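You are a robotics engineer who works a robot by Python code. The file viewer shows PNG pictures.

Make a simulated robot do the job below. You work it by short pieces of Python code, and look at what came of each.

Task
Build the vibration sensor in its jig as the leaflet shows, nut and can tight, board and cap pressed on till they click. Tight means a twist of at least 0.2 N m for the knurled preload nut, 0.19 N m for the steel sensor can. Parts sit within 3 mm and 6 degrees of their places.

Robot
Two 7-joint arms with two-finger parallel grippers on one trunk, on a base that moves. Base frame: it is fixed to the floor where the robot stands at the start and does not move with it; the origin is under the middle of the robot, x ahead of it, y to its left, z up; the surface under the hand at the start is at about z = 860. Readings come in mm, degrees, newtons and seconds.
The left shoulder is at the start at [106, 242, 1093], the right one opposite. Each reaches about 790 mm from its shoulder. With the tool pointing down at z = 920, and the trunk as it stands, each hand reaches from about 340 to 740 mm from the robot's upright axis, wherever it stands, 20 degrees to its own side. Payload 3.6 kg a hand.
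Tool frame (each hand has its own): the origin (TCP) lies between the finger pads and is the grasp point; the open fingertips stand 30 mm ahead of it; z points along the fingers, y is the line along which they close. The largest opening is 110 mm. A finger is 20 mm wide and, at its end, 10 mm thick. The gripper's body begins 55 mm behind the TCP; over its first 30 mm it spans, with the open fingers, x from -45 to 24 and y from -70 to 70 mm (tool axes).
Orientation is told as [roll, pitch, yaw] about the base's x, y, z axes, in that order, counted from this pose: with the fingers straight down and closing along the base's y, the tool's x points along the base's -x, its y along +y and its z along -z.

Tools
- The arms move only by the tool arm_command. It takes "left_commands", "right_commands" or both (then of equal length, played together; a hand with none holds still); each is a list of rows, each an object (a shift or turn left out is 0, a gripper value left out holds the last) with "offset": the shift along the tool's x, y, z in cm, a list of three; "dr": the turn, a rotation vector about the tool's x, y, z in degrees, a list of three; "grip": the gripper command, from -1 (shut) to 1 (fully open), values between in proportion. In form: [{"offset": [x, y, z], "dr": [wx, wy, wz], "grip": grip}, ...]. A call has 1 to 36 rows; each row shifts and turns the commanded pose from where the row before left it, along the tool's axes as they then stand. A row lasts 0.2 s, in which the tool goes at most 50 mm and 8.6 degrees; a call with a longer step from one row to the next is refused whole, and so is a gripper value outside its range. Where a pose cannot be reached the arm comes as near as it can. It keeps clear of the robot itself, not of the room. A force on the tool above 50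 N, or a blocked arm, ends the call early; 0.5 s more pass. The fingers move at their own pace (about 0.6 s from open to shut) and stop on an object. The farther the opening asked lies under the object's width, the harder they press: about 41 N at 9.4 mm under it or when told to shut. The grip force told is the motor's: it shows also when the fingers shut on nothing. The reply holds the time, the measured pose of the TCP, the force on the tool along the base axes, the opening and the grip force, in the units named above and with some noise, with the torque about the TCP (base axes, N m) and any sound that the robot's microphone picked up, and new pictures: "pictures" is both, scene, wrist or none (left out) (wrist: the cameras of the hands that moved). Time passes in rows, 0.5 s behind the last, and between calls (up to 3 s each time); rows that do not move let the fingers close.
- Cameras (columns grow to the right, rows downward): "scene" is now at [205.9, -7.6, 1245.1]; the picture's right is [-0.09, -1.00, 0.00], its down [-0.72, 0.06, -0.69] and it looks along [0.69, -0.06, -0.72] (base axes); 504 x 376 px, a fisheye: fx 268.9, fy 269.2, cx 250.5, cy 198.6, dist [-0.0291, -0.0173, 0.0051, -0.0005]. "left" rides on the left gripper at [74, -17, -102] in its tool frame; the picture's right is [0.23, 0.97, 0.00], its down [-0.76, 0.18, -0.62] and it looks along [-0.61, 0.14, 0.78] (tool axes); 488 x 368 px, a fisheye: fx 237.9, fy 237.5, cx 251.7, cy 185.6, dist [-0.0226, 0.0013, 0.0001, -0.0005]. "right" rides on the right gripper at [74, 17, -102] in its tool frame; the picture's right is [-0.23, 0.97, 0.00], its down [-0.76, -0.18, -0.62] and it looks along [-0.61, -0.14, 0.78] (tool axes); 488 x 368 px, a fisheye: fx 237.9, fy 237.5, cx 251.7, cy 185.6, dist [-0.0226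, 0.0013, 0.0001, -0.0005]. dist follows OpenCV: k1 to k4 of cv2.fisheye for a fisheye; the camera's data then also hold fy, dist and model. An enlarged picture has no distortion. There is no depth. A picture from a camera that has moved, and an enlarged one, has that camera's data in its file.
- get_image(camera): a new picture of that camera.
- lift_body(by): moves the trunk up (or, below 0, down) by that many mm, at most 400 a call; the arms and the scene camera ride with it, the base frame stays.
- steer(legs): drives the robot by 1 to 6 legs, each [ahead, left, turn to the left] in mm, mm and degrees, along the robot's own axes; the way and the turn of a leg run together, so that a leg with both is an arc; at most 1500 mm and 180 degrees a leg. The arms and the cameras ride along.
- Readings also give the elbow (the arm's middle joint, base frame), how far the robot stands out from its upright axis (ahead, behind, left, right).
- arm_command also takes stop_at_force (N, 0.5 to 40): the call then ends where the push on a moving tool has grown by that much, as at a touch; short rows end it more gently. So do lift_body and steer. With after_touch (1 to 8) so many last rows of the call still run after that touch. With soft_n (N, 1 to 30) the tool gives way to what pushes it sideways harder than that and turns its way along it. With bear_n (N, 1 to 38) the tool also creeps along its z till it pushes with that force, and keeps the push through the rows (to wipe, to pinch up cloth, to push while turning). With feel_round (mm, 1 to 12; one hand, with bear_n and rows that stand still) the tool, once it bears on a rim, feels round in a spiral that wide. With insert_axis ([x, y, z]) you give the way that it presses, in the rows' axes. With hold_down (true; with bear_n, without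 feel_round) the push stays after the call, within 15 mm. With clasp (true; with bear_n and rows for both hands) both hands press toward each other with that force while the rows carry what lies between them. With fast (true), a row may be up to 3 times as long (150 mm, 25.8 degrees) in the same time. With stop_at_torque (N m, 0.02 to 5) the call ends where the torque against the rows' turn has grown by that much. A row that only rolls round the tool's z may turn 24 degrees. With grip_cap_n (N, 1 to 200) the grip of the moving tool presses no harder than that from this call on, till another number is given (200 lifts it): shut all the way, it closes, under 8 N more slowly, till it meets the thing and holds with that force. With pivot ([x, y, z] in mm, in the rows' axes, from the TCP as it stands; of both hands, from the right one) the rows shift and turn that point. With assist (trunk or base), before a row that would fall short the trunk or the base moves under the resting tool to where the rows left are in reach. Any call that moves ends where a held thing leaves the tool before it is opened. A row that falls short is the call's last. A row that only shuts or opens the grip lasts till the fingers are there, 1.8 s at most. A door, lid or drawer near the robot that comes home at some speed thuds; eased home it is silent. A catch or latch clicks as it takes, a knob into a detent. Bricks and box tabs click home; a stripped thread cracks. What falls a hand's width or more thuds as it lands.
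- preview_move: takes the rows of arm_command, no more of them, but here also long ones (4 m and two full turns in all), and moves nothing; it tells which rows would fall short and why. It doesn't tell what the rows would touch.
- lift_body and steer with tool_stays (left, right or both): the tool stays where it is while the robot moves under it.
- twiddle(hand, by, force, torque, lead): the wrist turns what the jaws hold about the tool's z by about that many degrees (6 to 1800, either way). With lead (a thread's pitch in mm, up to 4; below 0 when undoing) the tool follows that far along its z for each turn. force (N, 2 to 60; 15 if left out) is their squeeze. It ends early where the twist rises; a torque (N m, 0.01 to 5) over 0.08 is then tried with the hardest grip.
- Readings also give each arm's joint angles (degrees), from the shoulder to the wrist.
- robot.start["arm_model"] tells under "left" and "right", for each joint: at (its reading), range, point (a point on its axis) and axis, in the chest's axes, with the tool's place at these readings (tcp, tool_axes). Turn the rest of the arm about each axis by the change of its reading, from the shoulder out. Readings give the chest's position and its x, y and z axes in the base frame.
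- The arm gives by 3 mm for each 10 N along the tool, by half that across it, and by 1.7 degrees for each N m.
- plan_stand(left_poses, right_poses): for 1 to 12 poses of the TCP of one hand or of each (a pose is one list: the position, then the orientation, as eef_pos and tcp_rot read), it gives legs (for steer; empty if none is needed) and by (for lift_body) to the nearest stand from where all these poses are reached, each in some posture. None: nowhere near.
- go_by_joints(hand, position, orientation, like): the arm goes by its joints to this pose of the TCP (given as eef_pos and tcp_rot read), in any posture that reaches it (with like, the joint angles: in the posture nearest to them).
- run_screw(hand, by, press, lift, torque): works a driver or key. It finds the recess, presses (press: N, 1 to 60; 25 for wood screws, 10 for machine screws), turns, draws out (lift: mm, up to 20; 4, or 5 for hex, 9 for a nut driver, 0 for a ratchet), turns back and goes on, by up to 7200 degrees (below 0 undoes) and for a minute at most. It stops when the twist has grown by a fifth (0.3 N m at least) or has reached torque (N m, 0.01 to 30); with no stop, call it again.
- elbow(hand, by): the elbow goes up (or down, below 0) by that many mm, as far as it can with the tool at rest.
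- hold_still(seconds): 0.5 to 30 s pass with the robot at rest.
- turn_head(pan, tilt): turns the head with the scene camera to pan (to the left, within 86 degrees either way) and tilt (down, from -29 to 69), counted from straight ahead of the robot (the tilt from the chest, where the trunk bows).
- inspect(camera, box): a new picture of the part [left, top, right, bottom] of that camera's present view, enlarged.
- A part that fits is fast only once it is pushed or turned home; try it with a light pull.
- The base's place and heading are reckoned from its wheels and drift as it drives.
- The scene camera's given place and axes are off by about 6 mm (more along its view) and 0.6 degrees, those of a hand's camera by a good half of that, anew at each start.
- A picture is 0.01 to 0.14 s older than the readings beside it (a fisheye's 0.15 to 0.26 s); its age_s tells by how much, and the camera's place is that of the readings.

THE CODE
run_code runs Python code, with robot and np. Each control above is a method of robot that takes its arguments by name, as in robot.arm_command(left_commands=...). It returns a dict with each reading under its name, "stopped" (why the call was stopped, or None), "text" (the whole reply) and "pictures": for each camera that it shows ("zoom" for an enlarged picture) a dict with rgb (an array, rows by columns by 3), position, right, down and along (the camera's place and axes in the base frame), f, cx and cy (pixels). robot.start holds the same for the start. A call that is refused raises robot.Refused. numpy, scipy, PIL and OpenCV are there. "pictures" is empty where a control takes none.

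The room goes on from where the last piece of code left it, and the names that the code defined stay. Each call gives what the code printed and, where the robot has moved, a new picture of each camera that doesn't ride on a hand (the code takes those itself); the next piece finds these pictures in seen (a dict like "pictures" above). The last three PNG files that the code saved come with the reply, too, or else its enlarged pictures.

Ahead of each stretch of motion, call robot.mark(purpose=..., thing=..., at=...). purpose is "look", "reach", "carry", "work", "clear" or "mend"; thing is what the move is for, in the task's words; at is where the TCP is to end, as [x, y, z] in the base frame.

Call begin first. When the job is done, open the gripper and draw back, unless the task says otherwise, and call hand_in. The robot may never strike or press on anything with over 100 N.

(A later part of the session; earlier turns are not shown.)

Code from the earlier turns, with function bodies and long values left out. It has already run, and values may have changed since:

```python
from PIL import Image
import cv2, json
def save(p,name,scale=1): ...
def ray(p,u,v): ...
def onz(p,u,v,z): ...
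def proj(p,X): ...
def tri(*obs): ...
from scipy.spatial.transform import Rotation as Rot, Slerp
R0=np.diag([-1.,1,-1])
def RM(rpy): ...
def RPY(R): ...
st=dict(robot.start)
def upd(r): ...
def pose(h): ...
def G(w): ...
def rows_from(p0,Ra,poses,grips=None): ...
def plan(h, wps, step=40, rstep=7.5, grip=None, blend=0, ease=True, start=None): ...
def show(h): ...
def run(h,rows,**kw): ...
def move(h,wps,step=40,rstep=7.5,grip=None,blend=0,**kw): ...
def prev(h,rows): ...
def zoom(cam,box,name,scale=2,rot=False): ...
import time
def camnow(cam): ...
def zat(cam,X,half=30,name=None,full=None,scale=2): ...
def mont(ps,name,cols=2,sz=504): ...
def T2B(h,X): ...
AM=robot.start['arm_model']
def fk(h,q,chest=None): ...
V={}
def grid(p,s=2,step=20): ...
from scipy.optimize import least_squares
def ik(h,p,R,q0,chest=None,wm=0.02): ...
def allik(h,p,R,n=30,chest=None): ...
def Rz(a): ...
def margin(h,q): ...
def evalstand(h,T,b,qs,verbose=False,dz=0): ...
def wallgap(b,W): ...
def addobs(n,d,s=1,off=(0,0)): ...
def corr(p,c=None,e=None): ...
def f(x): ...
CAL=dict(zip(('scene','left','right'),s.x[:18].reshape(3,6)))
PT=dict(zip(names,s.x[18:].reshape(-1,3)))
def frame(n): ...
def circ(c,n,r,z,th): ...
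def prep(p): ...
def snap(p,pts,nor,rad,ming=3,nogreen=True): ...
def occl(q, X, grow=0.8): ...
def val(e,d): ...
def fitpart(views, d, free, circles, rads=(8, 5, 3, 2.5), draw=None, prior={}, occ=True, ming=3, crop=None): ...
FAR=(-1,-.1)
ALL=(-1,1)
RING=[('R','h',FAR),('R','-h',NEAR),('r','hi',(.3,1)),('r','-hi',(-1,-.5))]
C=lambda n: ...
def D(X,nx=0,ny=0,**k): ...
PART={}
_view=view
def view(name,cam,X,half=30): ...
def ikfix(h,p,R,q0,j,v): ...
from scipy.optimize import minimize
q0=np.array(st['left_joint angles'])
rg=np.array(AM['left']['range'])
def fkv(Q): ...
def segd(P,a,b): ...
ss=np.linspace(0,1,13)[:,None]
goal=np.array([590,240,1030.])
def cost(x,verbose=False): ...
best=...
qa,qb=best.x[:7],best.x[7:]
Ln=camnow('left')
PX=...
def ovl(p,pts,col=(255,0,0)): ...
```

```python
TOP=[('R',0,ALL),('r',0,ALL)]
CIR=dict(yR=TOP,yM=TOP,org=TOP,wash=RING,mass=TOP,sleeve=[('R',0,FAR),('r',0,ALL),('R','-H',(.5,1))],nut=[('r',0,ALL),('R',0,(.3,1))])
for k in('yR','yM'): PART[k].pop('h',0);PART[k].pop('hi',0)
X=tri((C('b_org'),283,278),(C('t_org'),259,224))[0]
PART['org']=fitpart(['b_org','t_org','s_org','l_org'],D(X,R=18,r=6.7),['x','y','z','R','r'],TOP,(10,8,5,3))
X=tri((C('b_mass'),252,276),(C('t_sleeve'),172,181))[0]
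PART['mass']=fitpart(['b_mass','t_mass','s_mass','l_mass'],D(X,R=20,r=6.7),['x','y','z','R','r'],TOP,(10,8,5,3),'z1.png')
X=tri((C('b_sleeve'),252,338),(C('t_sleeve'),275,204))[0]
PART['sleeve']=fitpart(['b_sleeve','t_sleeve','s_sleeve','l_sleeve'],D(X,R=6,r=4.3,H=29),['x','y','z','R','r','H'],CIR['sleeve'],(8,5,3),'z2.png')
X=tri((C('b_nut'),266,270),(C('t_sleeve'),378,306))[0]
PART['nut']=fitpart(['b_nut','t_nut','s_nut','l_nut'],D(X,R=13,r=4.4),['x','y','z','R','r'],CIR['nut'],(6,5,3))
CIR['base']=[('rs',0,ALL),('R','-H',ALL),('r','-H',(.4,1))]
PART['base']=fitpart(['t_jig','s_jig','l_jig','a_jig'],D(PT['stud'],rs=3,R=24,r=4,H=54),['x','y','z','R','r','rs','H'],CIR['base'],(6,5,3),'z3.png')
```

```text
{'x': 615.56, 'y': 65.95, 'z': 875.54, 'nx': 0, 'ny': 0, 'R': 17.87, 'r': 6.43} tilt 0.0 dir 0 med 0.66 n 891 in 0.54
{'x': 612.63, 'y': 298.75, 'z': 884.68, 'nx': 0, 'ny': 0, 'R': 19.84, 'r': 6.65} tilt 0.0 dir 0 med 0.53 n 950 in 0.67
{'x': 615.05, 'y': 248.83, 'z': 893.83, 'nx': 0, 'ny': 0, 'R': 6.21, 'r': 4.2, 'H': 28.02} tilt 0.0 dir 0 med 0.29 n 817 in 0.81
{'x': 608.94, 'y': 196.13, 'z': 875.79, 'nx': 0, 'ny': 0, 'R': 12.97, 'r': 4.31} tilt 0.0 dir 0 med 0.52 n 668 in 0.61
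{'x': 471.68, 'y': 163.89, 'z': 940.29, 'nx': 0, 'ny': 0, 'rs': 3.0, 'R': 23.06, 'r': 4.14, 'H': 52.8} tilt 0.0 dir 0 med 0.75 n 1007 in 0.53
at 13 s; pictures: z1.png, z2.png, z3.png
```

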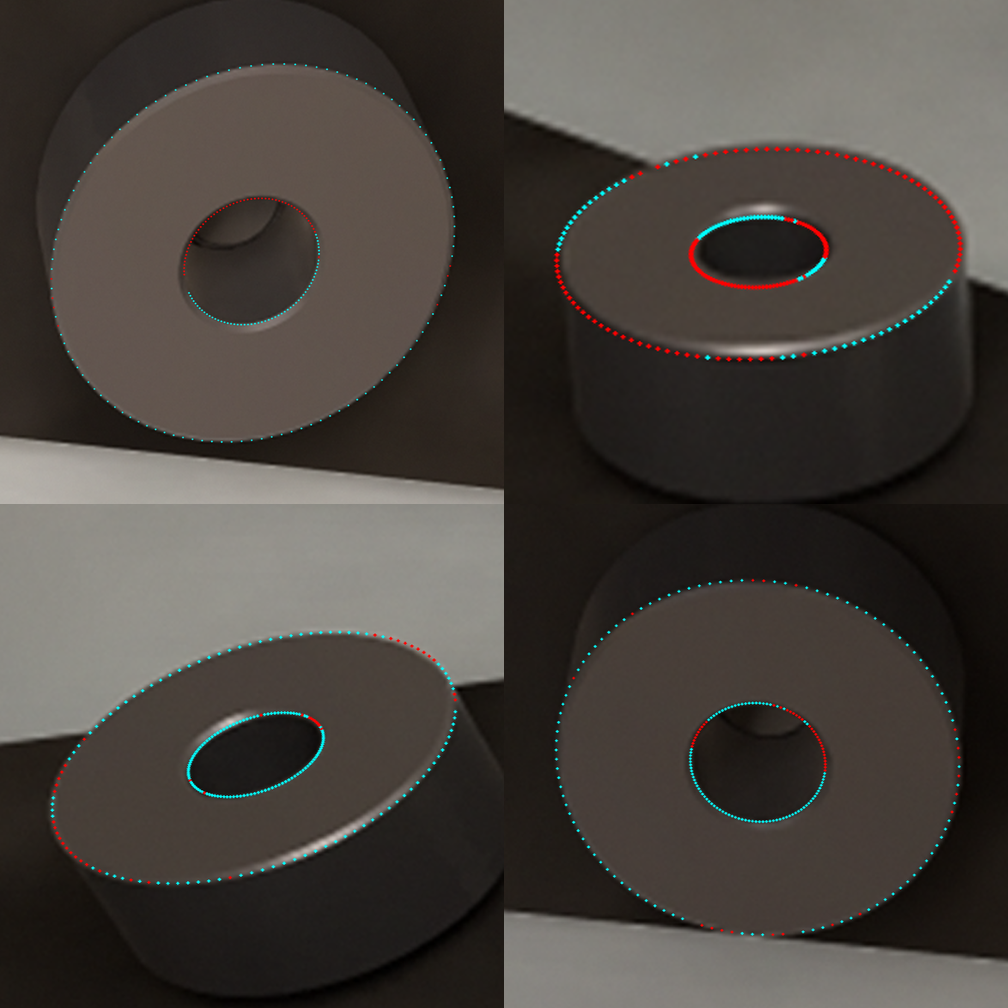

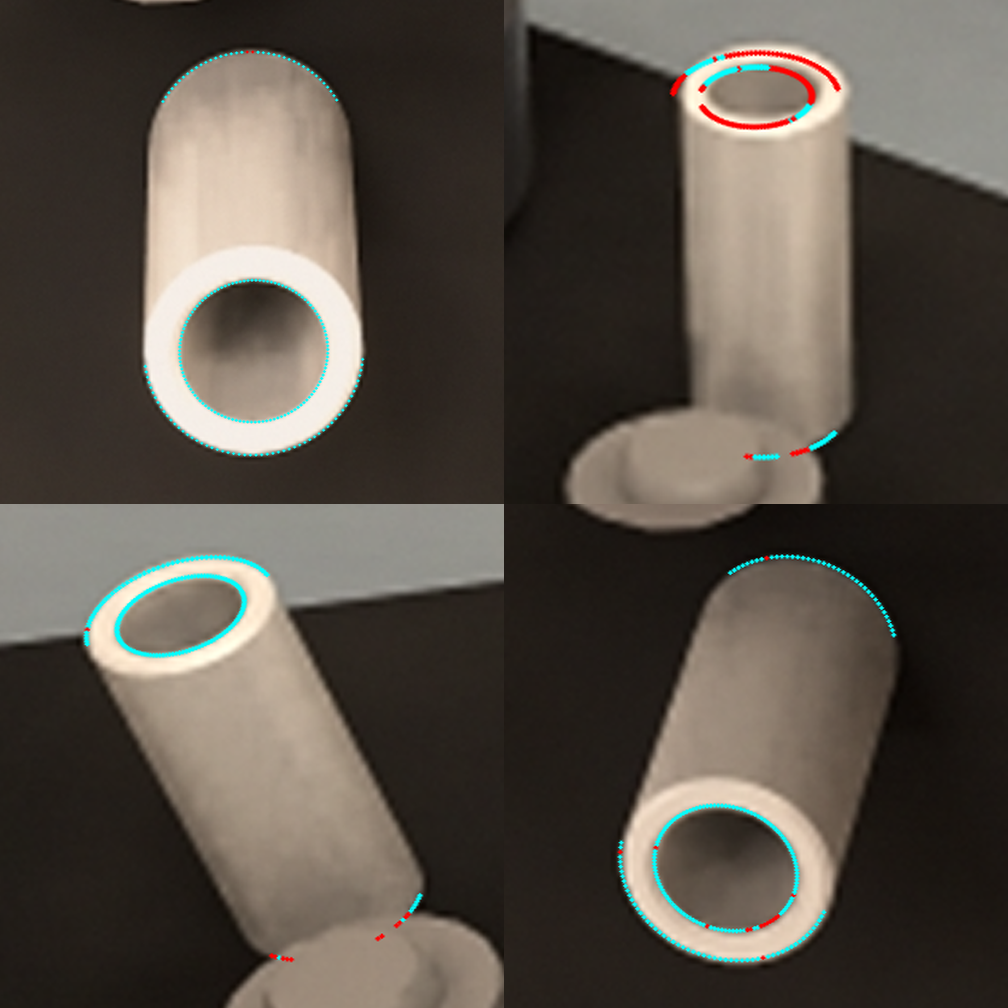

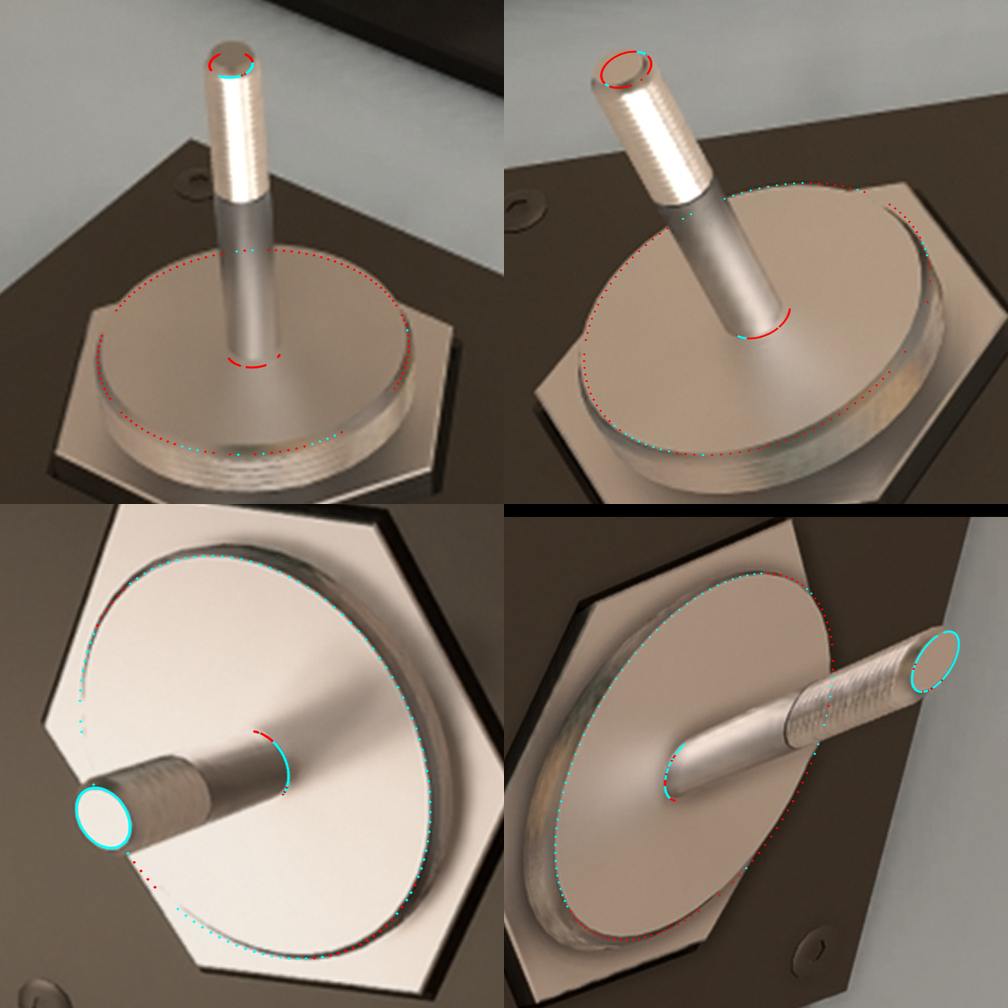

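```python
FREE=dict(yR=['x','y','z','nx','ny','R','r'],yM=['x','y','z','nx','ny','R','r'],org=['x','y','z','nx','ny','R','r'],wash=['x','y','z','nx','ny','R','r','h','hi'],mass=['x','y','z','nx','ny','R','r'],sleeve=['x','y','z','R','r','H'],nut=['x','y','z','R','r'],base=['x','y','z','R','r','rs','H'])
GONE={}
BOX={'jig':dict(x=471.15,y=164.35,z=875.2,a=6.5,L=91.4,W=99.7),'strip':dict(x=614.3,y=181.,z=864.75,a=6.55,L=88.3,W=417.3)}
EP={}; ST0=np.zeros(6)
def cn(d): return np.array([d['x'],d['y'],d['z']]),np.array([d['nx'],d['ny'],np.sqrt(1-d['nx']**2-d['ny']**2)])
def boxpts(d,side,t):
    s=[(1,0),(0,1),(-1,0),(0,-1)][side]; loc=np.c_[(s[0]-s[1]*t)*d['L']/2,(s[1]+s[0]*t)*d['W']/2,0*t]
    return loc@Rz(d['a']).T+[d['x'],d['y'],d['z']]
def camof(p,cal=None,e=None,s0=None):
    q=corr(p,cal,EP.get((p['cam'],p['t']),np.zeros(6)) if e is None else e)
    if p['stand']==0:
        s0=ST0 if s0 is None else s0; Rm=Rot.from_rotvec(s0[3:],degrees=True).as_matrix(); c=np.array([500,100,900.])
        q['position']=Rm@(q['position']-c)+c+s0[:3]
        for k in('right','down','along'): q[k]=Rm@q[k]
    return q
C=lambda n:camof(V[n])
def normals(q,X,X2):
    P=proj(q,X); T=proj(q,X2)-P; N=np.c_[T[:,1],-T[:,0]]; return P,N/np.linalg.norm(N,axis=1)[:,None]
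def measure(n,rad):
    q=C(n); out=[]; th=np.linspace(0,2*np.pi,48,endpoint=False); H,W=q['rgb'].shape[:2]
    for k,d in PART.items():
        if k not in FREE or q['t']>=GONE.get(k,1e9): continue
        c,nn=cn(d); u=proj(q,c)
        if (c-q['position'])@q['along']<20 or not(-100<u[0]<W+100 and -100<u[1]<H+100): continue
        a,b,_=frame(nn); v=q['position']-c; ph=np.arctan2(v@b,v@a)
        for r,z,arc in CIR[k]:
            t=th[(np.cos(th-ph)>=arc[0])&(np.cos(th-ph)<=arc[1])]; X=circ(c,nn,val(r,d),val(z,d),t)
            P,N=normals(q,X,circ(c,nn,val(r,d),val(z,d),t+.01)); E,ok=snap(q,P,N,rad,4); ok&=~occl(q,X,3)
            if ok.sum()>5: out.append((k,(r,z),t[ok],E[ok],N[ok]))
    for k,d in BOX.items():
        for side in range(4):
            t=np.linspace(-.97,.97,120 if(k=='strip' and side%2==0) else 30); X=boxpts(d,side,t)
            o=boxpts(d,side,np.array([0.]))[0]; facing=(q['position']-o)[:2]@(o-[d['x'],d['y'],0])[:2]>0
            if k=='strip' and facing: continue
            P,N=normals(q,X,boxpts(d,side,t+.001)); E,ok=snap(q,P,N,rad,4 if facing else 12); ok&=~occl(q,X,3)&((X-q['position'])@q['along']>20)
            if facing: ok&=np.abs(((proj(q,X-[0,0,15])-P)*N).sum(1))>12
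            if ok.sum()>5: out.append((k,side,t[ok],E[ok],N[ok]))
    return out
def objpts(k,d,w,t):
    if k in BOX: return boxpts(d,w,t)
    c,n=cn(d); return circ(c,n,val(w[0],d),val(w[1],d),t)
SIG=dict(scene=[4,4,8,.4,.4,.4],left=[2,2,4,.25,.25,.25],right=[2,2,4,.25,.25,.25])
def BA(views,rads=(5,3,2.5),sige=(.4,.4,.4,.06,.06,.06)):
    global ST0
    for rad in rads:
        M={n:measure(n,rad) for n in views}; M={n:m for n,m in M.items() if m}
        idx={}; N=0
        def reg(key,m):
            nonlocal N
            if key not in idx: idx[key]=np.arange(N,N+m); N+=m
        for c in CAL: reg(c,6)
        reg('s0',6)
        for n in M: reg((V[n]['cam'],V[n]['t']),6); EP.setdefault((V[n]['cam'],V[n]['t']),np.zeros(6))
        OB={**{k:(PART[k],FREE[k]) for k in FREE},**{k:(BOX[k],list(BOX[k])) for k in BOX}}
        for k,(d,fr) in OB.items(): reg(k,len(fr))
        for it in range(4):
            Hs=np.eye(N)*1e-6; g=np.zeros(N); stats={}
            for n,m in M.items():
                p=V[n]; key=(p['cam'],p['t']); x=np.r_[CAL[p['cam']],EP[key],ST0]
                qs=[camof(p,*(x+1e-3*np.eye(19)[i][:18]).reshape(3,6)) for i in range(19)]; q=qs[18]; rr=[]
                for k,w,t,E,Nn in m:
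                    d,fr=OB[k]; X=objpts(k,d,w,t); res=lambda q,X:((proj(q,X)-E)*Nn).sum(1); r=res(q,X)
                    J=np.array([res(qq,X)-r for qq in qs[:18]]+[res(q,objpts(k,{**d,f:d[f]+1e-3},w,t))-r for f in fr]).T/1e-3
                    wt=1/(1+(r/(rad/4))**2)/1.5**2; I=np.r_[idx[p['cam']],idx[key],idx['s0'],idx[k]]
                    Hs[np.ix_(I,I)]+=J.T@(J*wt[:,None]); g[I]+=J.T@(wt*r); rr+=list(r)
                stats[n]=round(float(np.median(np.abs(rr))),2)
            pri=[(c,CAL[c],SIG[c]) for c in CAL]+[('s0',ST0,[5,5,.5,.05,.05,.5])]+[(k,EP[k],sige) for k in idx if isinstance(k,tuple)]
            for k,x,sg in pri: w=1/np.array(sg)**2; Hs[idx[k],idx[k]]+=w; g[idx[k]]+=w*x
            dx=-np.linalg.solve(Hs,g)
            for k,x,sg in pri: x+=dx[idx[k]]
            for k,(d,fr) in OB.items():
                for f_,v in zip(fr,dx[idx[k]]): d[f_]=float(d[f_]+v)
    sd=np.sqrt(np.diag(np.linalg.inv(Hs)))
    print({n:s for n,s in stats.items() if s>.35})
    for c in CAL: print(c,CAL[c],'+-',sd[idx[c]])
    print('s0',ST0)
    for k in EP: print(k,EP[k])
    for k,(d,fr) in OB.items(): print(k,{a:round(b,3 if a[0]=='n' else 2) for a,b in d.items()})
BV=[n for n in V if not n.endswith(('can','cap','board','f0','f1')) and V[n]['f']>450]
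t=time.time(); BA(BV,(7,5,3,2.5)); print(time.time()-t)
```

```text
{}
scene [-3.94  5.54 -1.26  0.24 -0.26 -0.15] +- [0.77 1.47 1.61 0.07 0.1  0.09]
left [ 2.2  -1.61 -3.54 -0.29 -0.19 -0.19] +- [1.09 1.33 1.97 0.07 0.09 0.1 ]
right [ 0.88  1.27 -2.45  0.01  0.15  0.18] +- [1.11 1.51 2.27 0.17 0.16 0.11]
s0 [-0.24 -0.39 -0.11  0.   -0.    0.  ]
('scene', 2.3) [ 0.21 -0.09 -0.03 -0.   -0.01  0.02]
('left', 2.3) [-0.24  0.06 -0.09  0.    0.02 -0.05]
('right', 2.3) [ 0.03  0.03  0.05  0.01 -0.   -0.  ]
('left', 6.0) [-0.13  0.31  0.15  0.    0.02 -0.03]
('left', 13.2) [ 0.4  -0.22 -0.05 -0.01 -0.06  0.08]
('scene', 13.2) [-0.27 -0.08 -0.03 -0.    0.01 -0.01]
yR {'x': 628.72, 'y': 9.44, 'z': 872.87, 'nx': -0.164, 'ny': -0.0, 'R': 16.0, 'r': 6.62}
yM {'x': 610.13, 'y': 138.32, 'z': 873.57, 'nx': -0.001, 'ny': 0.214, 'R': 16.01, 'r': 6.58}
org {'x': 616.17, 'y': 67.8, 'z': 876.3, 'nx': -0.002, 'ny': -0.001, 'R': 17.98, 'r': 6.64}
wash {'x': 599.38, 'y': 354.82, 'z': 871.97, 'nx': 0.403, 'ny': -0.029, 'R': 11.73, 'r': 4.54, 'h': 0.38, 'hi': 0.3}
mass {'x': 612.7, 'y': 301.68, 'z': 885.17, 'nx': -0.001, 'ny': -0.002, 'R': 19.98, 'r': 6.65}
sleeve {'x': 615.38, 'y': 251.5, 'z': 894.3, 'nx': 0, 'ny': 0, 'R': 6.24, 'r': 4.22, 'H': 28.04}
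nut {'x': 609.53, 'y': 198.48, 'z': 876.16, 'nx': 0, 'ny': 0, 'R': 13.06, 'r': 4.34}
base {'x': 470.96, 'y': 166.18, 'z': 942.03, 'nx': 0, 'ny': 0, 'rs': 3.0, 'R': 22.76, 'r': 4.03, 'H': 53.24}
jig {'x': 470.85, 'y': 166.11, 'z': 875.9, 'a': 6.8, 'L': 91.83, 'W': 99.85}
strip {'x': 630.41, 'y': 235.23, 'z': 867.01, 'a': 6.7, 'L': -157.57, 'W': 514.81}
10.75361680984497
at 13 s; pictures: none, as the robot has not moved
```

```python
def go(wps,step=40,rstep=7.5,grip=None,blend=0,h='left',tail=0,**kw):
    rows=plan(h,wps,step,rstep,grip,blend)+[{}]*tail
    r=robot.preview_move(**{h+'_commands':rows})
    if 'every row is in reach' not in r['text']: print('NOT RUN:',r['text']); raise RuntimeError('short')
    r=run(h,rows,**kw); print('   q',st[h+'_joint angles'],'elbow',st[h+'_elbow']); return r
robot.mark(purpose='reach',thing='sleeve',at=[615.4,251.3,940])
go([([615.4,251.3,940],[0,0,0])],step=30,grip=32)
view('c_sleeve','left',[612,251,880],36); view('c_f','left',T2B('left',[0,0,20]),60); view('c_nut','left',[610,198,872],32); view('c_mass','left',[612,301,880],42); view('c_wash','left',[595,365,868],36); view('c_yM','left',[610,138,872],32)
view('u_sleeve','scene',[615,251,905],26)
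mont([V[n] for n in('b_f0','b_f1','c_f','u_sleeve')],'z1.png')
mont([V[n] for n in('c_sleeve','c_nut','c_mass','c_wash')],'z2.png')
```

```text
left t 14.8 pos [614.8, 249.4, 938.2] rot [-0.2, 0.3, 0.1] F [-0.1, -0.8, 0.0] M [0.03, 0.01, -0.02] w 31.7 ff 0.0 stopped None
   > left joints allow a turn about the tool's z of: [230.0, -160.0]
   q [45.4, 99.6, -34.3, 89.5, 132.3, -106.7, 51.5] elbow [332.0, 309.7, 1136.5]
at 15 s; pictures: scene, z1.png, z2.png
```

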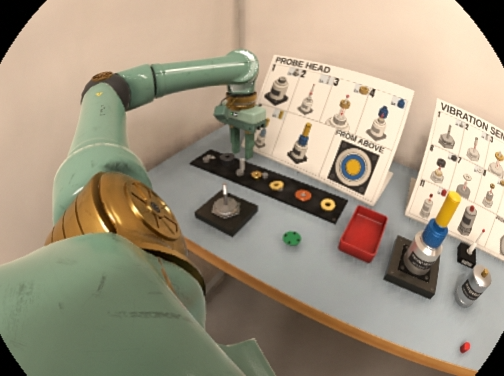

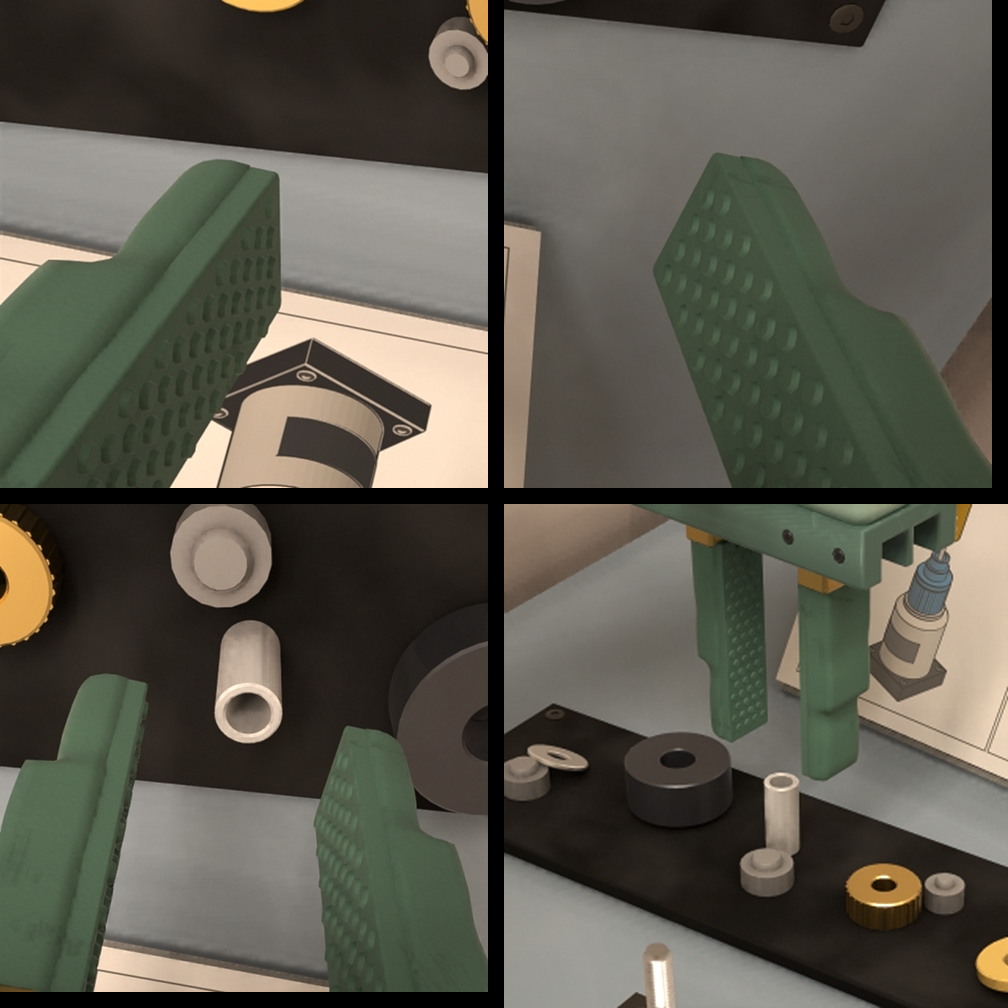

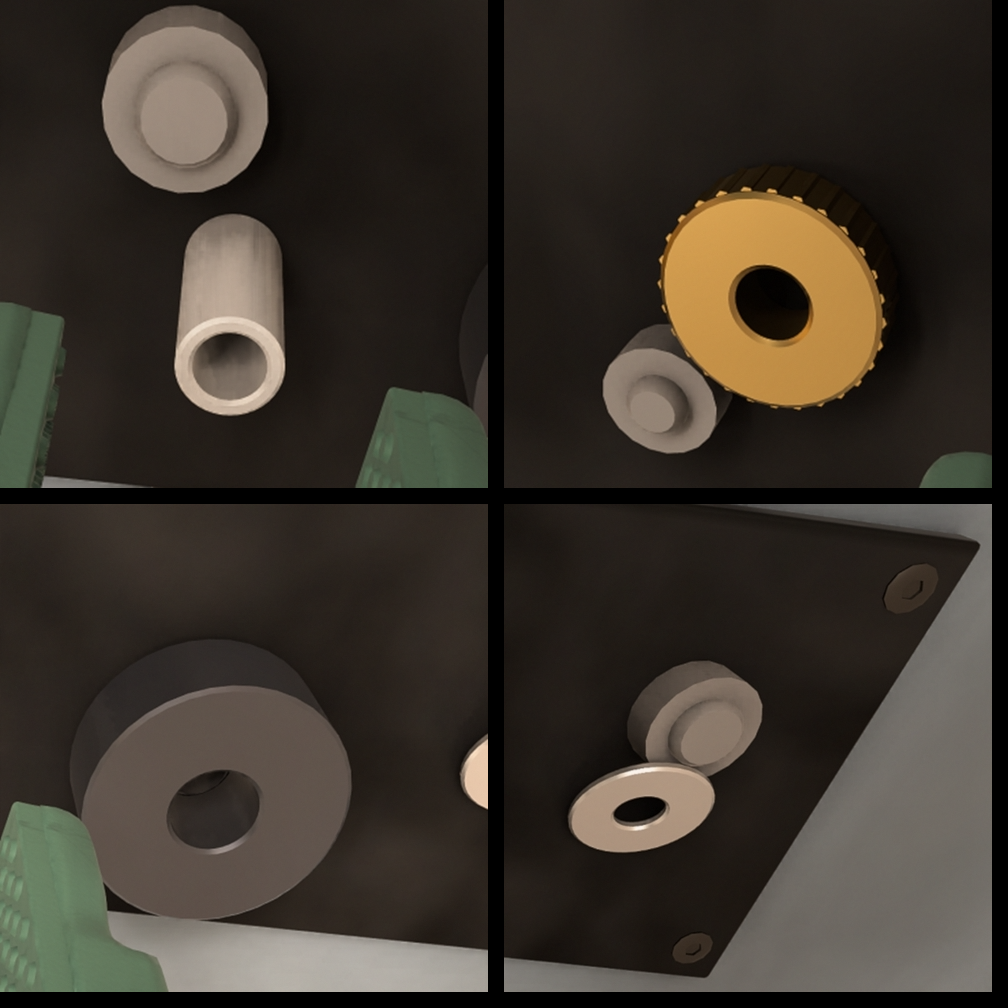

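```python
r=robot.get_image(camera='left'); print(r.keys(),r['text'])
def AX(p):
    A=np.array([p['right'],p['down'],p['along']]).T; U,_,Wt=np.linalg.svd(A); return U@Wt
for n in('l_jig','b_wash','b_f1','c_sleeve','c_f','c_yM'):
    p=V[n]; tp,R=p['pose']['left']; print(n,p['position'],(p['position']-tp)@R,Rot.from_matrix(R.T@AX(p)).as_rotvec(degrees=True))
print(r['pictures']['left']['position'])
view('c_f0','left',T2B('left',[0,-17,25]),30); view('c_f1','left',T2B('left',[0,17,25]),30)
def crop(p,c,hs,out=504):
    return np.array(Image.fromarray((255*(p['rgb']/255.)**.7).astype(np.uint8)).crop((c[0]-hs,c[1]-hs,c[0]+hs,c[1]+hs)).resize((out,out),Image.BICUBIC))
mont([crop(V['b_f0'],(260,240),84),crop(V['b_f1'],(190,215),84),V['c_f0'],V['c_f1']],'z1.png')
mont([crop(V['u_sleeve'],(280,230),84,1008)],'z2.png',1,1008)
```

```text
dict_keys(['stopped', 'text', 'taken', 'pictures']) taken
l_jig [ 412.4  282.5 1237.5] [  73.08  -15.9  -102.47] [-32.48 -25.87  73.65]
b_wash [ 512.3  221.7 1132.9] [  73.64  -17.34 -101.7 ] [-32.42 -25.72  73.7 ]
b_f1 [ 512.3  221.7 1132.9] [  73.64  -17.34 -101.7 ] [-32.42 -25.72  73.7 ]
c_sleeve [ 543.9  234.  1040.4] [  71.46  -15.63 -101.77] [-32.57 -25.76  73.99]
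c_f [ 543.9  234.  1040.4] [  71.46  -15.63 -101.77] [-32.57 -25.76  73.99]
c_yM [ 543.9  234.  1040.4] [  71.46  -15.63 -101.77] [-32.57 -25.76  73.99]
[ 543.9  234.  1040.4]
at 15 s; pictures: z1.png, z2.png
```

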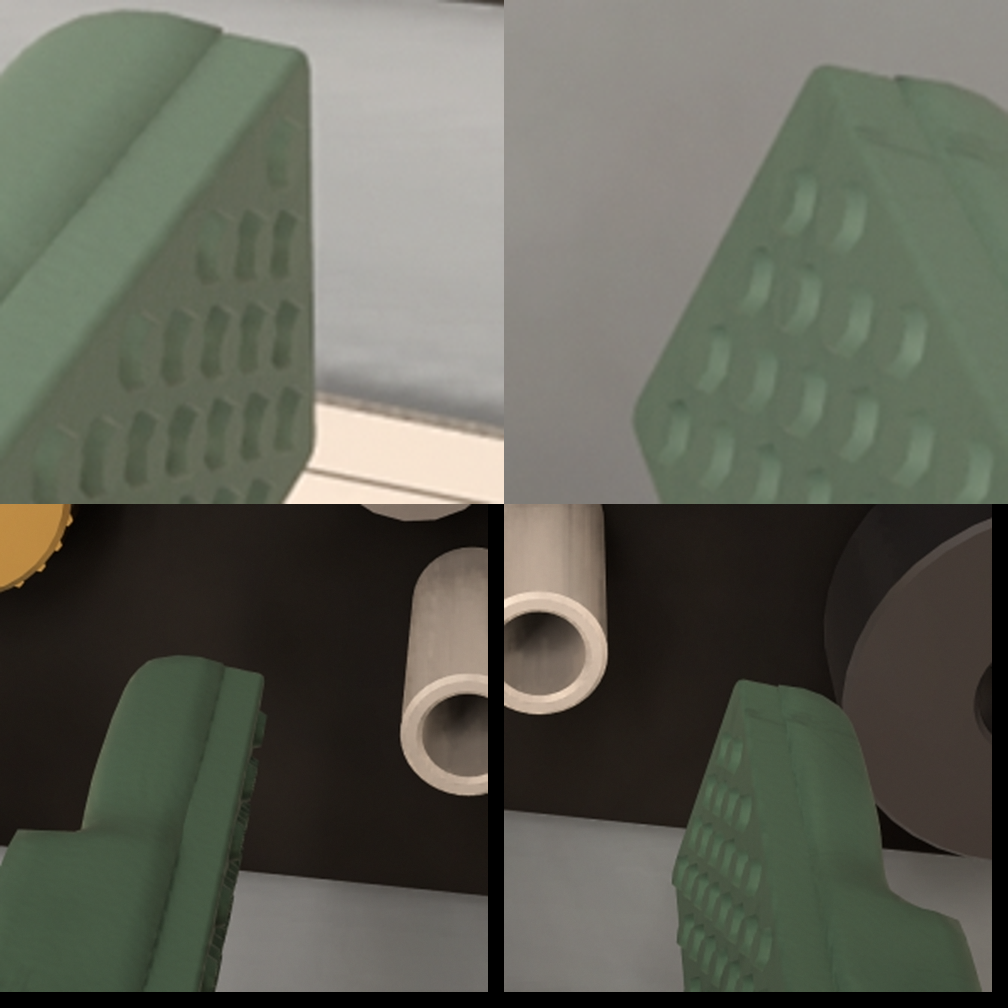

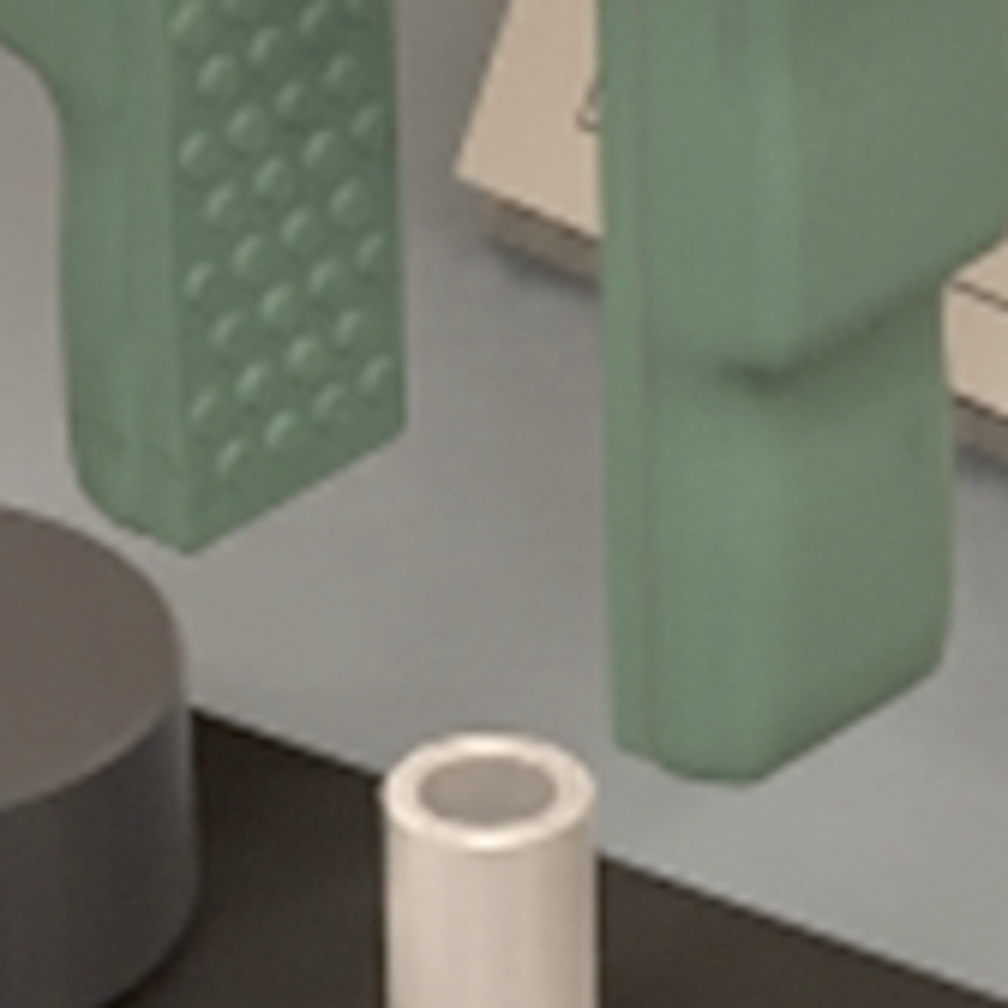

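```python
BOX['strip']=dict(x=614.3,y=183.,z=865.7,a=6.7,L=88.3,W=418.)
import inspect as _i
def BA(views,rads=(5,3,2.5),sige=(.5,.5,.5,.08,.08,.08),quiet=False):
    global ST0
    for rad in rads:
        M={n:measure(n,rad) for n in views}; M={n:m for n,m in M.items() if m}
        idx={}; N=0
        def reg(key,m):
            nonlocal N
            if key not in idx: idx[key]=np.arange(N,N+m); N+=m
        for c in CAL: reg(c,6)
        reg('s0',6)
        for n in M: reg((V[n]['cam'],V[n]['t']),6); EP.setdefault((V[n]['cam'],V[n]['t']),np.zeros(6))
        OB={**{k:(PART[k],FREE[k]) for k in FREE},**{k:(BOX[k],[a for a in BOX[k] if (k,a)!=('strip','L')]) for k in BOX}}
        for k,(d,fr) in OB.items(): reg(k,len(fr))
        for it in range(4):
            Hs=np.eye(N)*1e-2; g=np.zeros(N); stats={}
            for n,m in M.items():
                p=V[n]; key=(p['cam'],p['t']); x=np.r_[CAL[p['cam']],EP[key],ST0]
                qs=[camof(p,*(x+1e-3*np.eye(19)[i][:18]).reshape(3,6)) for i in range(19)]; q=qs[18]; rr=[]
                for k,w,t,E,Nn in m:
                    d,fr=OB[k]; X=objpts(k,d,w,t); res=lambda q,X:((proj(q,X)-E)*Nn).sum(1); r=res(q,X)
                    J=np.array([res(qq,X)-r for qq in qs[:18]]+[res(q,objpts(k,{**d,f:d[f]+1e-3},w,t))-r for f in fr]).T/1e-3
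                    wt=1/(1+(r/(rad/4))**2)/1.5**2; I=np.r_[idx[p['cam']],idx[key],idx['s0'],idx[k]]
                    Hs[np.ix_(I,I)]+=J.T@(J*wt[:,None]); g[I]+=J.T@(wt*r); rr+=list(r)
                stats[n]=round(float(np.median(np.abs(rr))),2)
            pri=[(c,CAL[c],SIG[c],CAL0[c]) for c in CAL]+[('s0',ST0,[5,5,.5,.05,.05,.5],0)]+[(k,EP[k],np.array(sige)*LOOSE.get(k[1],1),0) for k in idx if isinstance(k,tuple)]
            for k,x,sg,x0 in pri: w=1/np.array(sg)**2; Hs[idx[k],idx[k]]+=w; g[idx[k]]+=w*(x-x0)
            dx=-np.linalg.solve(Hs,g)
            for k,x,sg,_ in pri: x+=dx[idx[k]]
            for k,(d,fr) in OB.items():
                for f_,v in zip(fr,dx[idx[k]]): d[f_]=float(d[f_]+v)
    sd=np.sqrt(np.diag(np.linalg.inv(Hs)))
    print({n:s for n,s in stats.items() if s>.4})
    for c in CAL: print(c,CAL[c],'+-',sd[idx[c]])
    for k in EP:
        if k in idx: print(k,EP[k])
    for k,(d,fr) in OB.items(): print(k,{a:round(b,3 if a[0]=='n' else 2) for a,b in d.items()})
CAL0={c:np.zeros(6) for c in CAL}; LOOSE={14.8:3}
BV+=['c_sleeve','c_nut','c_mass','c_wash','c_yM','u_sleeve']
BA(BV,(12,8,5,3,2.5))
MR=Rot.from_rotvec([-32.47,-25.8,73.72],degrees=True).as_matrix(); MP=np.array([73.2,-16.5,-102.])
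def toolcam(p,cal=None):
    q=dict(p); q.update(position=MP,right=MR[:,0],down=MR[:,1],along=MR[:,2]); return corr(q,cal)
FO=[('b_f0',1,-1,(279.7,174)),('b_f0',-1,-1,(281.3,306)),('b_f1',1,1,(209.7,151.7)),('b_f1',-1,1,(148.3,269.3)),('c_f0',1,-1,(265,172)),('c_f1',1,1,(231,175))]
def f(x):
    r=[proj(toolcam(V[n],x[:6]),[sx*x[6],sy*(V[n]['w']['left']/2+x[7]),30])-uv for n,sx,sy,uv in FO]
    return np.r_[np.ravel(r),(x[3:6]-CAL['left'][3:])/.1]
s=least_squares(f,np.r_[CAL['left'],9,.5]); print(s.x,s.fun,toolcam(V['c_f'],s.x[:6])['position'],toolcam(V['c_f'])['position'])
```

```text
{}
scene [-3.94  5.88 -1.09  0.25 -0.21 -0.08] +- [0.84 1.23 1.38 0.07 0.1  0.1 ]
left [ 1.91 -1.71 -3.11 -0.36 -0.23 -0.14] +- [1.04 1.21 1.56 0.07 0.09 0.1 ]
right [ 0.34  1.52 -1.71  0.09  0.14  0.23] +- [1.14 1.31 1.95 0.11 0.16 0.12]
('scene', 2.3) [ 0.22 -0.07 -0.03  0.01 -0.01  0.02]
('left', 2.3) [-0.28  0.05 -0.18  0.01  0.02 -0.06]
('right', 2.3) [ 0.06  0.01  0.08  0.03  0.   -0.01]
('left', 6.0) [-0.1   0.36  0.33  0.01  0.04 -0.05]
('left', 13.2) [ 0.61 -0.31 -0.15  0.01 -0.08  0.09]
('scene', 13.2) [-0.26 -0.09 -0.04 -0.01 -0.   -0.01]
('left', 14.8) [-1.99  0.42  0.14 -0.39 -0.32  0.15]
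('scene', 14.8) [-0.25 -0.11 -0.15  0.01 -0.    0.  ]
yR {'x': 629.42, 'y': 9.02, 'z': 872.23, 'nx': -0.165, 'ny': -0.001, 'R': 16.01, 'r': 6.63}
yM {'x': 610.97, 'y': 138.02, 'z': 873.04, 'nx': 0.0, 'ny': 0.213, 'R': 16.02, 'r': 6.6}
org {'x': 616.89, 'y': 67.43, 'z': 875.63, 'nx': -0.006, 'ny': -0.003, 'R': 17.98, 'r': 5.6}
wash {'x': 600.47, 'y': 354.63, 'z': 871.58, 'nx': 0.403, 'ny': -0.03, 'R': 11.74, 'r': 4.56, 'h': 0.39, 'hi': 0.31}
mass {'x': 613.7, 'y': 301.45, 'z': 884.78, 'nx': -0.001, 'ny': -0.003, 'R': 19.99, 'r': 6.66}
sleeve {'x': 616.3, 'y': 251.23, 'z': 893.9, 'nx': 0, 'ny': 0, 'R': 6.24, 'r': 4.23, 'H': 28.05}
nut {'x': 610.43, 'y': 198.22, 'z': 875.68, 'nx': 0, 'ny': 0, 'R': 13.06, 'r': 4.34}
base {'x': 471.68, 'y': 166.08, 'z': 941.57, 'nx': 0, 'ny': 0, 'rs': 3.01, 'R': 22.77, 'r': 4.03, 'H': 53.27}
jig {'x': 471.62, 'y': 166.06, 'z': 875.34, 'a': 6.71, 'L': 91.91, 'W': 99.95}
strip {'x': 616.07, 'y': 183.04, 'z': 864.94, 'a': 6.66, 'L': 88.3, 'W': 419.26}
[ 3.01 -2.87 -3.53 -0.35 -0.29 -0.12  9.57  0.83] [-0.54 -0.23 -0.15  0.1  -0.34  0.41 -0.51 -0.38  0.44  0.14  0.52 -0.09  0.13 -0.51  0.22] [  78.21  -14.58 -102.97] [  76.82  -15.39 -103.36]
at 15 s; pictures: none, as the robot has not moved
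```

```python
TC=toolcam(V['c_f'],s.x[:6]); TP=TC['position'].copy()
MP=np.array([73.6,-16.7,-102.]); CAL0['left']=np.r_[MR.T@(TP-MP),0,0,0]; SIG['left']=[.6,.6,.6,.25,.25,.25]
def toolpose(q):
    TRm=MR@Rot.from_rotvec(CAL['left'][3:],degrees=True).as_matrix()
    R=AX(q)@TRm.T; return q['position']-R@TP,R
def view(name,cam,X,half=30):
    p=_view(name,cam,X,half); p['stand']=1
    l=camnow('left') if cam!='left' else p
    p['pose']['left']=toolpose(corr({**l,'cam':'left'})); p['read']=pose('left'); return p
a=toolpose(C('c_f')); b=toolpose(corr(V['c_f'])); print(a[0],RPY(a[1]),b[0],RPY(b[1]),pose('left')[0])
CUR=[(a[0]+b[0])/2,RM((RPY(a[1])+RPY(b[1]))/2)]
def go(wps,step=40,rstep=7.5,grip=None,blend=0,tail=0,pre=[],post=[],**kw):
    rows=pre+plan('left',wps,step,rstep,grip,blend,start=tuple(CUR))+post+[{}]*tail
    r=robot.preview_move(left_commands=rows)
    if 'every row is in reach' not in r['text']: print('NOT RUN:',r['text']); raise RuntimeError('short')
    r=run('left',rows,**kw); print('   q',st['left_joint angles'],'elbow',st['left_elbow']); sync(); return r
def sync():
    p,R=toolpose(corr({**camnow('left'),'cam':'left'})); CUR[0]=p; CUR[1]=R; print('   by camera',p,RPY(R))
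robot.mark(purpose='reach',thing='sleeve',at=[615.5,251.5,906])
go([([615.5,251.5,906],[0,0,0])],step=14,tail=3)
view('d_sleeve','left',[615,251,882],45); view('d_nut','left',[610,198,872],40); view('d_wash','left',[595,360,868],30)
d=fitpart([C('d_sleeve')],PART['sleeve'],['x','y','z'],CIR['sleeve'],(14,8,5,3),'z1.png')
print('in tool',(cn(d)[0]-CUR[0])@CUR[1])
```

```text
[616.54 249.39 938.87] [-0.42 -0.02  0.02] [617.98 249.48 938.39] [-0.03  0.31 -0.13] [614.8 249.4 938.2]
left t 16.4 pos [614.8, 253.3, 907.2] rot [-0.1, 0.3, 0.1] F [-0.2, 0.2, 0.6] M [0.01, 0.0, 0.03] w 31.7 ff 0.0 stopped None
   > left joints allow a turn about the tool's z of: [220.0, -160.0]
   q [44.9, 99.6, -39.6, 90.0, 128.7, -98.8, 47.6] elbow [335.7, 309.9, 1136.8]
   by camera [615.47 251.23 906.81] [-0.03  0.29 -0.01]
{'x': 616.53, 'y': 250.97, 'z': 893.81, 'nx': 0, 'ny': 0, 'R': 6.24, 'r': 4.23, 'H': 28.05} tilt 0.0 dir 0 med 0.15 n 216 in 0.98
in tool [-1.13 -0.25 12.99]
at 16 s; pictures: scene, z1.png
```

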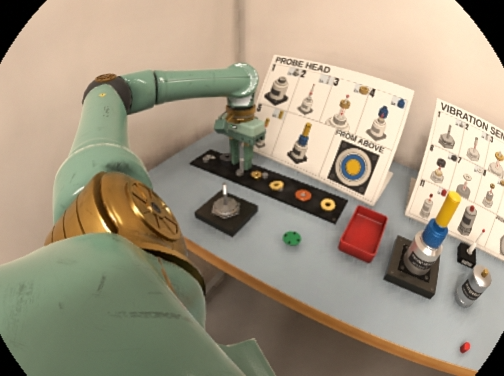

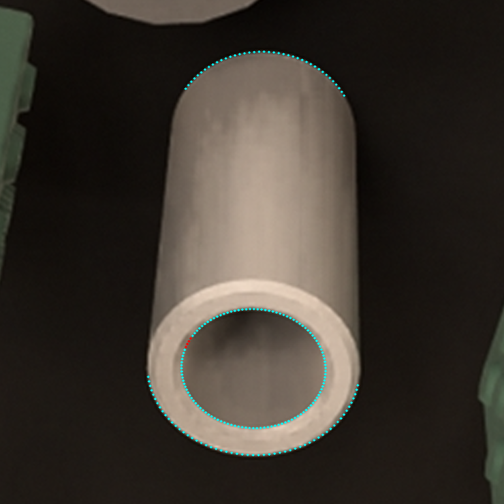

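```python
GONE['sleeve']=st['time_s']+.01
run('left',[{'grip':-1},{},{}],grip_cap_n=20); sync()
def held(name,k,d,free=('x','y','z'),rads=(12,8,5,3),draw='z1.png',circles=None,prior={}):
    # fit in a frame riding on the hand: same axes as the base at rpy 0, origin TCP
    q=toolcam(V[name],np.r_[CAL0['left'][:3],CAL['left'][3:]])
    for a in('position','right','down','along'): q[a]=R0@q[a]
    q['pose']={'left':(np.zeros(3),R0)}
    return fitpart([q],d,list(free),circles or CIR[k],rads,draw,prior=prior)
def tohand(d,P=None):
    p,R=P or CUR; c,n=cn(d); c=R0@((c-p)@R); n=R0@(n@R); return {**d,'x':c[0],'y':c[1],'z':c[2],'nx':n[0],'ny':n[1]}
def toworld(d,P=None):
    p,R=P or CUR; c,n=cn(d); c=p+R@R0@c; n=R@R0@n; return {**d,'x':c[0],'y':c[1],'z':c[2],'nx':n[0],'ny':n[1]}
view('e_sleeve','left',[615,251,882],45)
Hd=held('e_sleeve','sleeve',tohand(d),('x','y','z','nx','ny'))
```

```text
left t 18.0 pos [615.1, 253.2, 906.7] rot [0.2, 0.0, 0.1] F [-0.6, -0.4, 0.1] M [0.04, 0.01, 0.02] w 11.3 ff 18.0 stopped None
   > left joints allow a turn about the tool's z of: [220.0, -160.0]
   by camera [616.4  251.19 906.97] [0.35 0.09 0.06]
{'x': 0.36, 'y': 0.02, 'z': -11.89, 'nx': -0.004, 'ny': -0.001, 'R': 6.24, 'r': 4.23, 'H': 28.05} tilt 0.2 dir -163 med 0.19 n 145 in 0.94
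at 18 s; pictures: scene, z1.png
```

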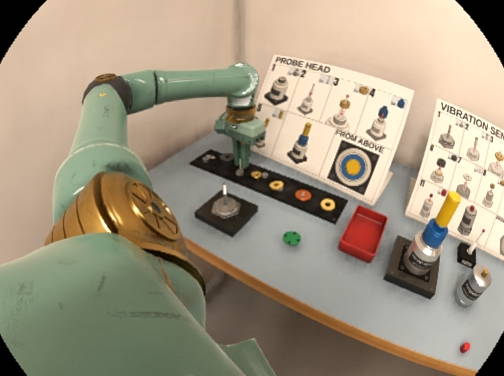

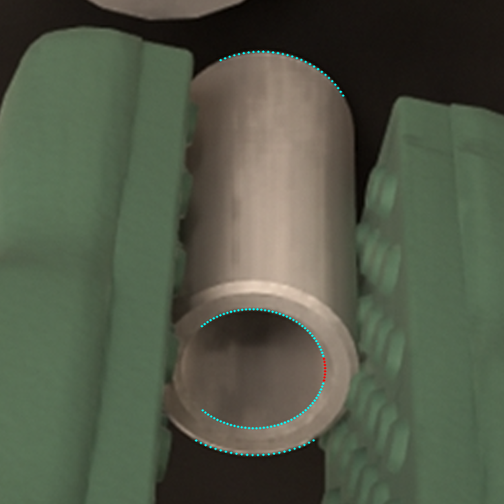

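```python
CUR=[np.array([615.3,251.45,906.8]),RM([.05,.2,0])]
def go(wps,step=40,rstep=7.5,grip=None,blend=0,tail=0,pre=[],post=[],**kw):
    rows=pre+plan('left',wps,step,rstep,grip,blend,start=tuple(CUR))+post+[{}]*tail
    r=robot.preview_move(left_commands=rows)
    if 'every row is in reach' not in r['text']: print('NOT RUN:',r['text']); raise RuntimeError('short')
    r=run('left',rows,**kw); print('   q',st['left_joint angles'],'elbow',st['left_elbow'])
    for q,o in wps:
        CUR[0]=np.array(q,float)
        if o is not None: CUR[1]=RM(o) if np.ndim(o)==1 else o
    sync(bool(r['stopped'])); return r
def sync(take=False):
    p,R=toolpose(corr({**camnow('left'),'cam':'left'})); print('   by camera',p,RPY(R),'aim',CUR[0],RPY(CUR[1]))
    if take: CUR[0]=p; CUR[1]=R
robot.mark(purpose='carry',thing='sleeve',at=[470.6,166.1,992])
go([([615.3,251.45,945],None),([520,195,1000],[0,0,0]),([470.6,166.1,992],None)],step=35,blend=35,tail=3)
view('f_jig','left',[471.6,166,915],75); view('f_base','left',[471.6,166,888],44); view('f_stud','left',[471.6,166,955],40); view('v_stud','scene',[471.6,166,950],20); view('v_jig','scene',[471,164,895],36)
mont([ovl(C(n),[cn(PART['base'])[0]]) for n in('f_jig','f_base','f_stud','v_stud')],'z1.png')
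```

```text
left t 20.3 pos [468.1, 167.1, 990.9] rot [-0.2, -0.2, 0.1] F [-0.3, 0.4, -0.2] M [0.01, 0.0, 0.0] w 11.3 ff 18.0 stopped None
   > left joints allow a turn about the tool's z of: [280.0, -130.0]
   q [58.4, 126.2, -44.7, 129.8, 141.2, -93.8, 63.3] elbow [221.7, 307.9, 1225.4]
   by camera [468.59 165.26 990.1 ] [-0.08 -0.17  0.01] aim [470.6 166.1 992. ] [0. 0. 0.]
at 20 s; pictures: scene, z1.png
```

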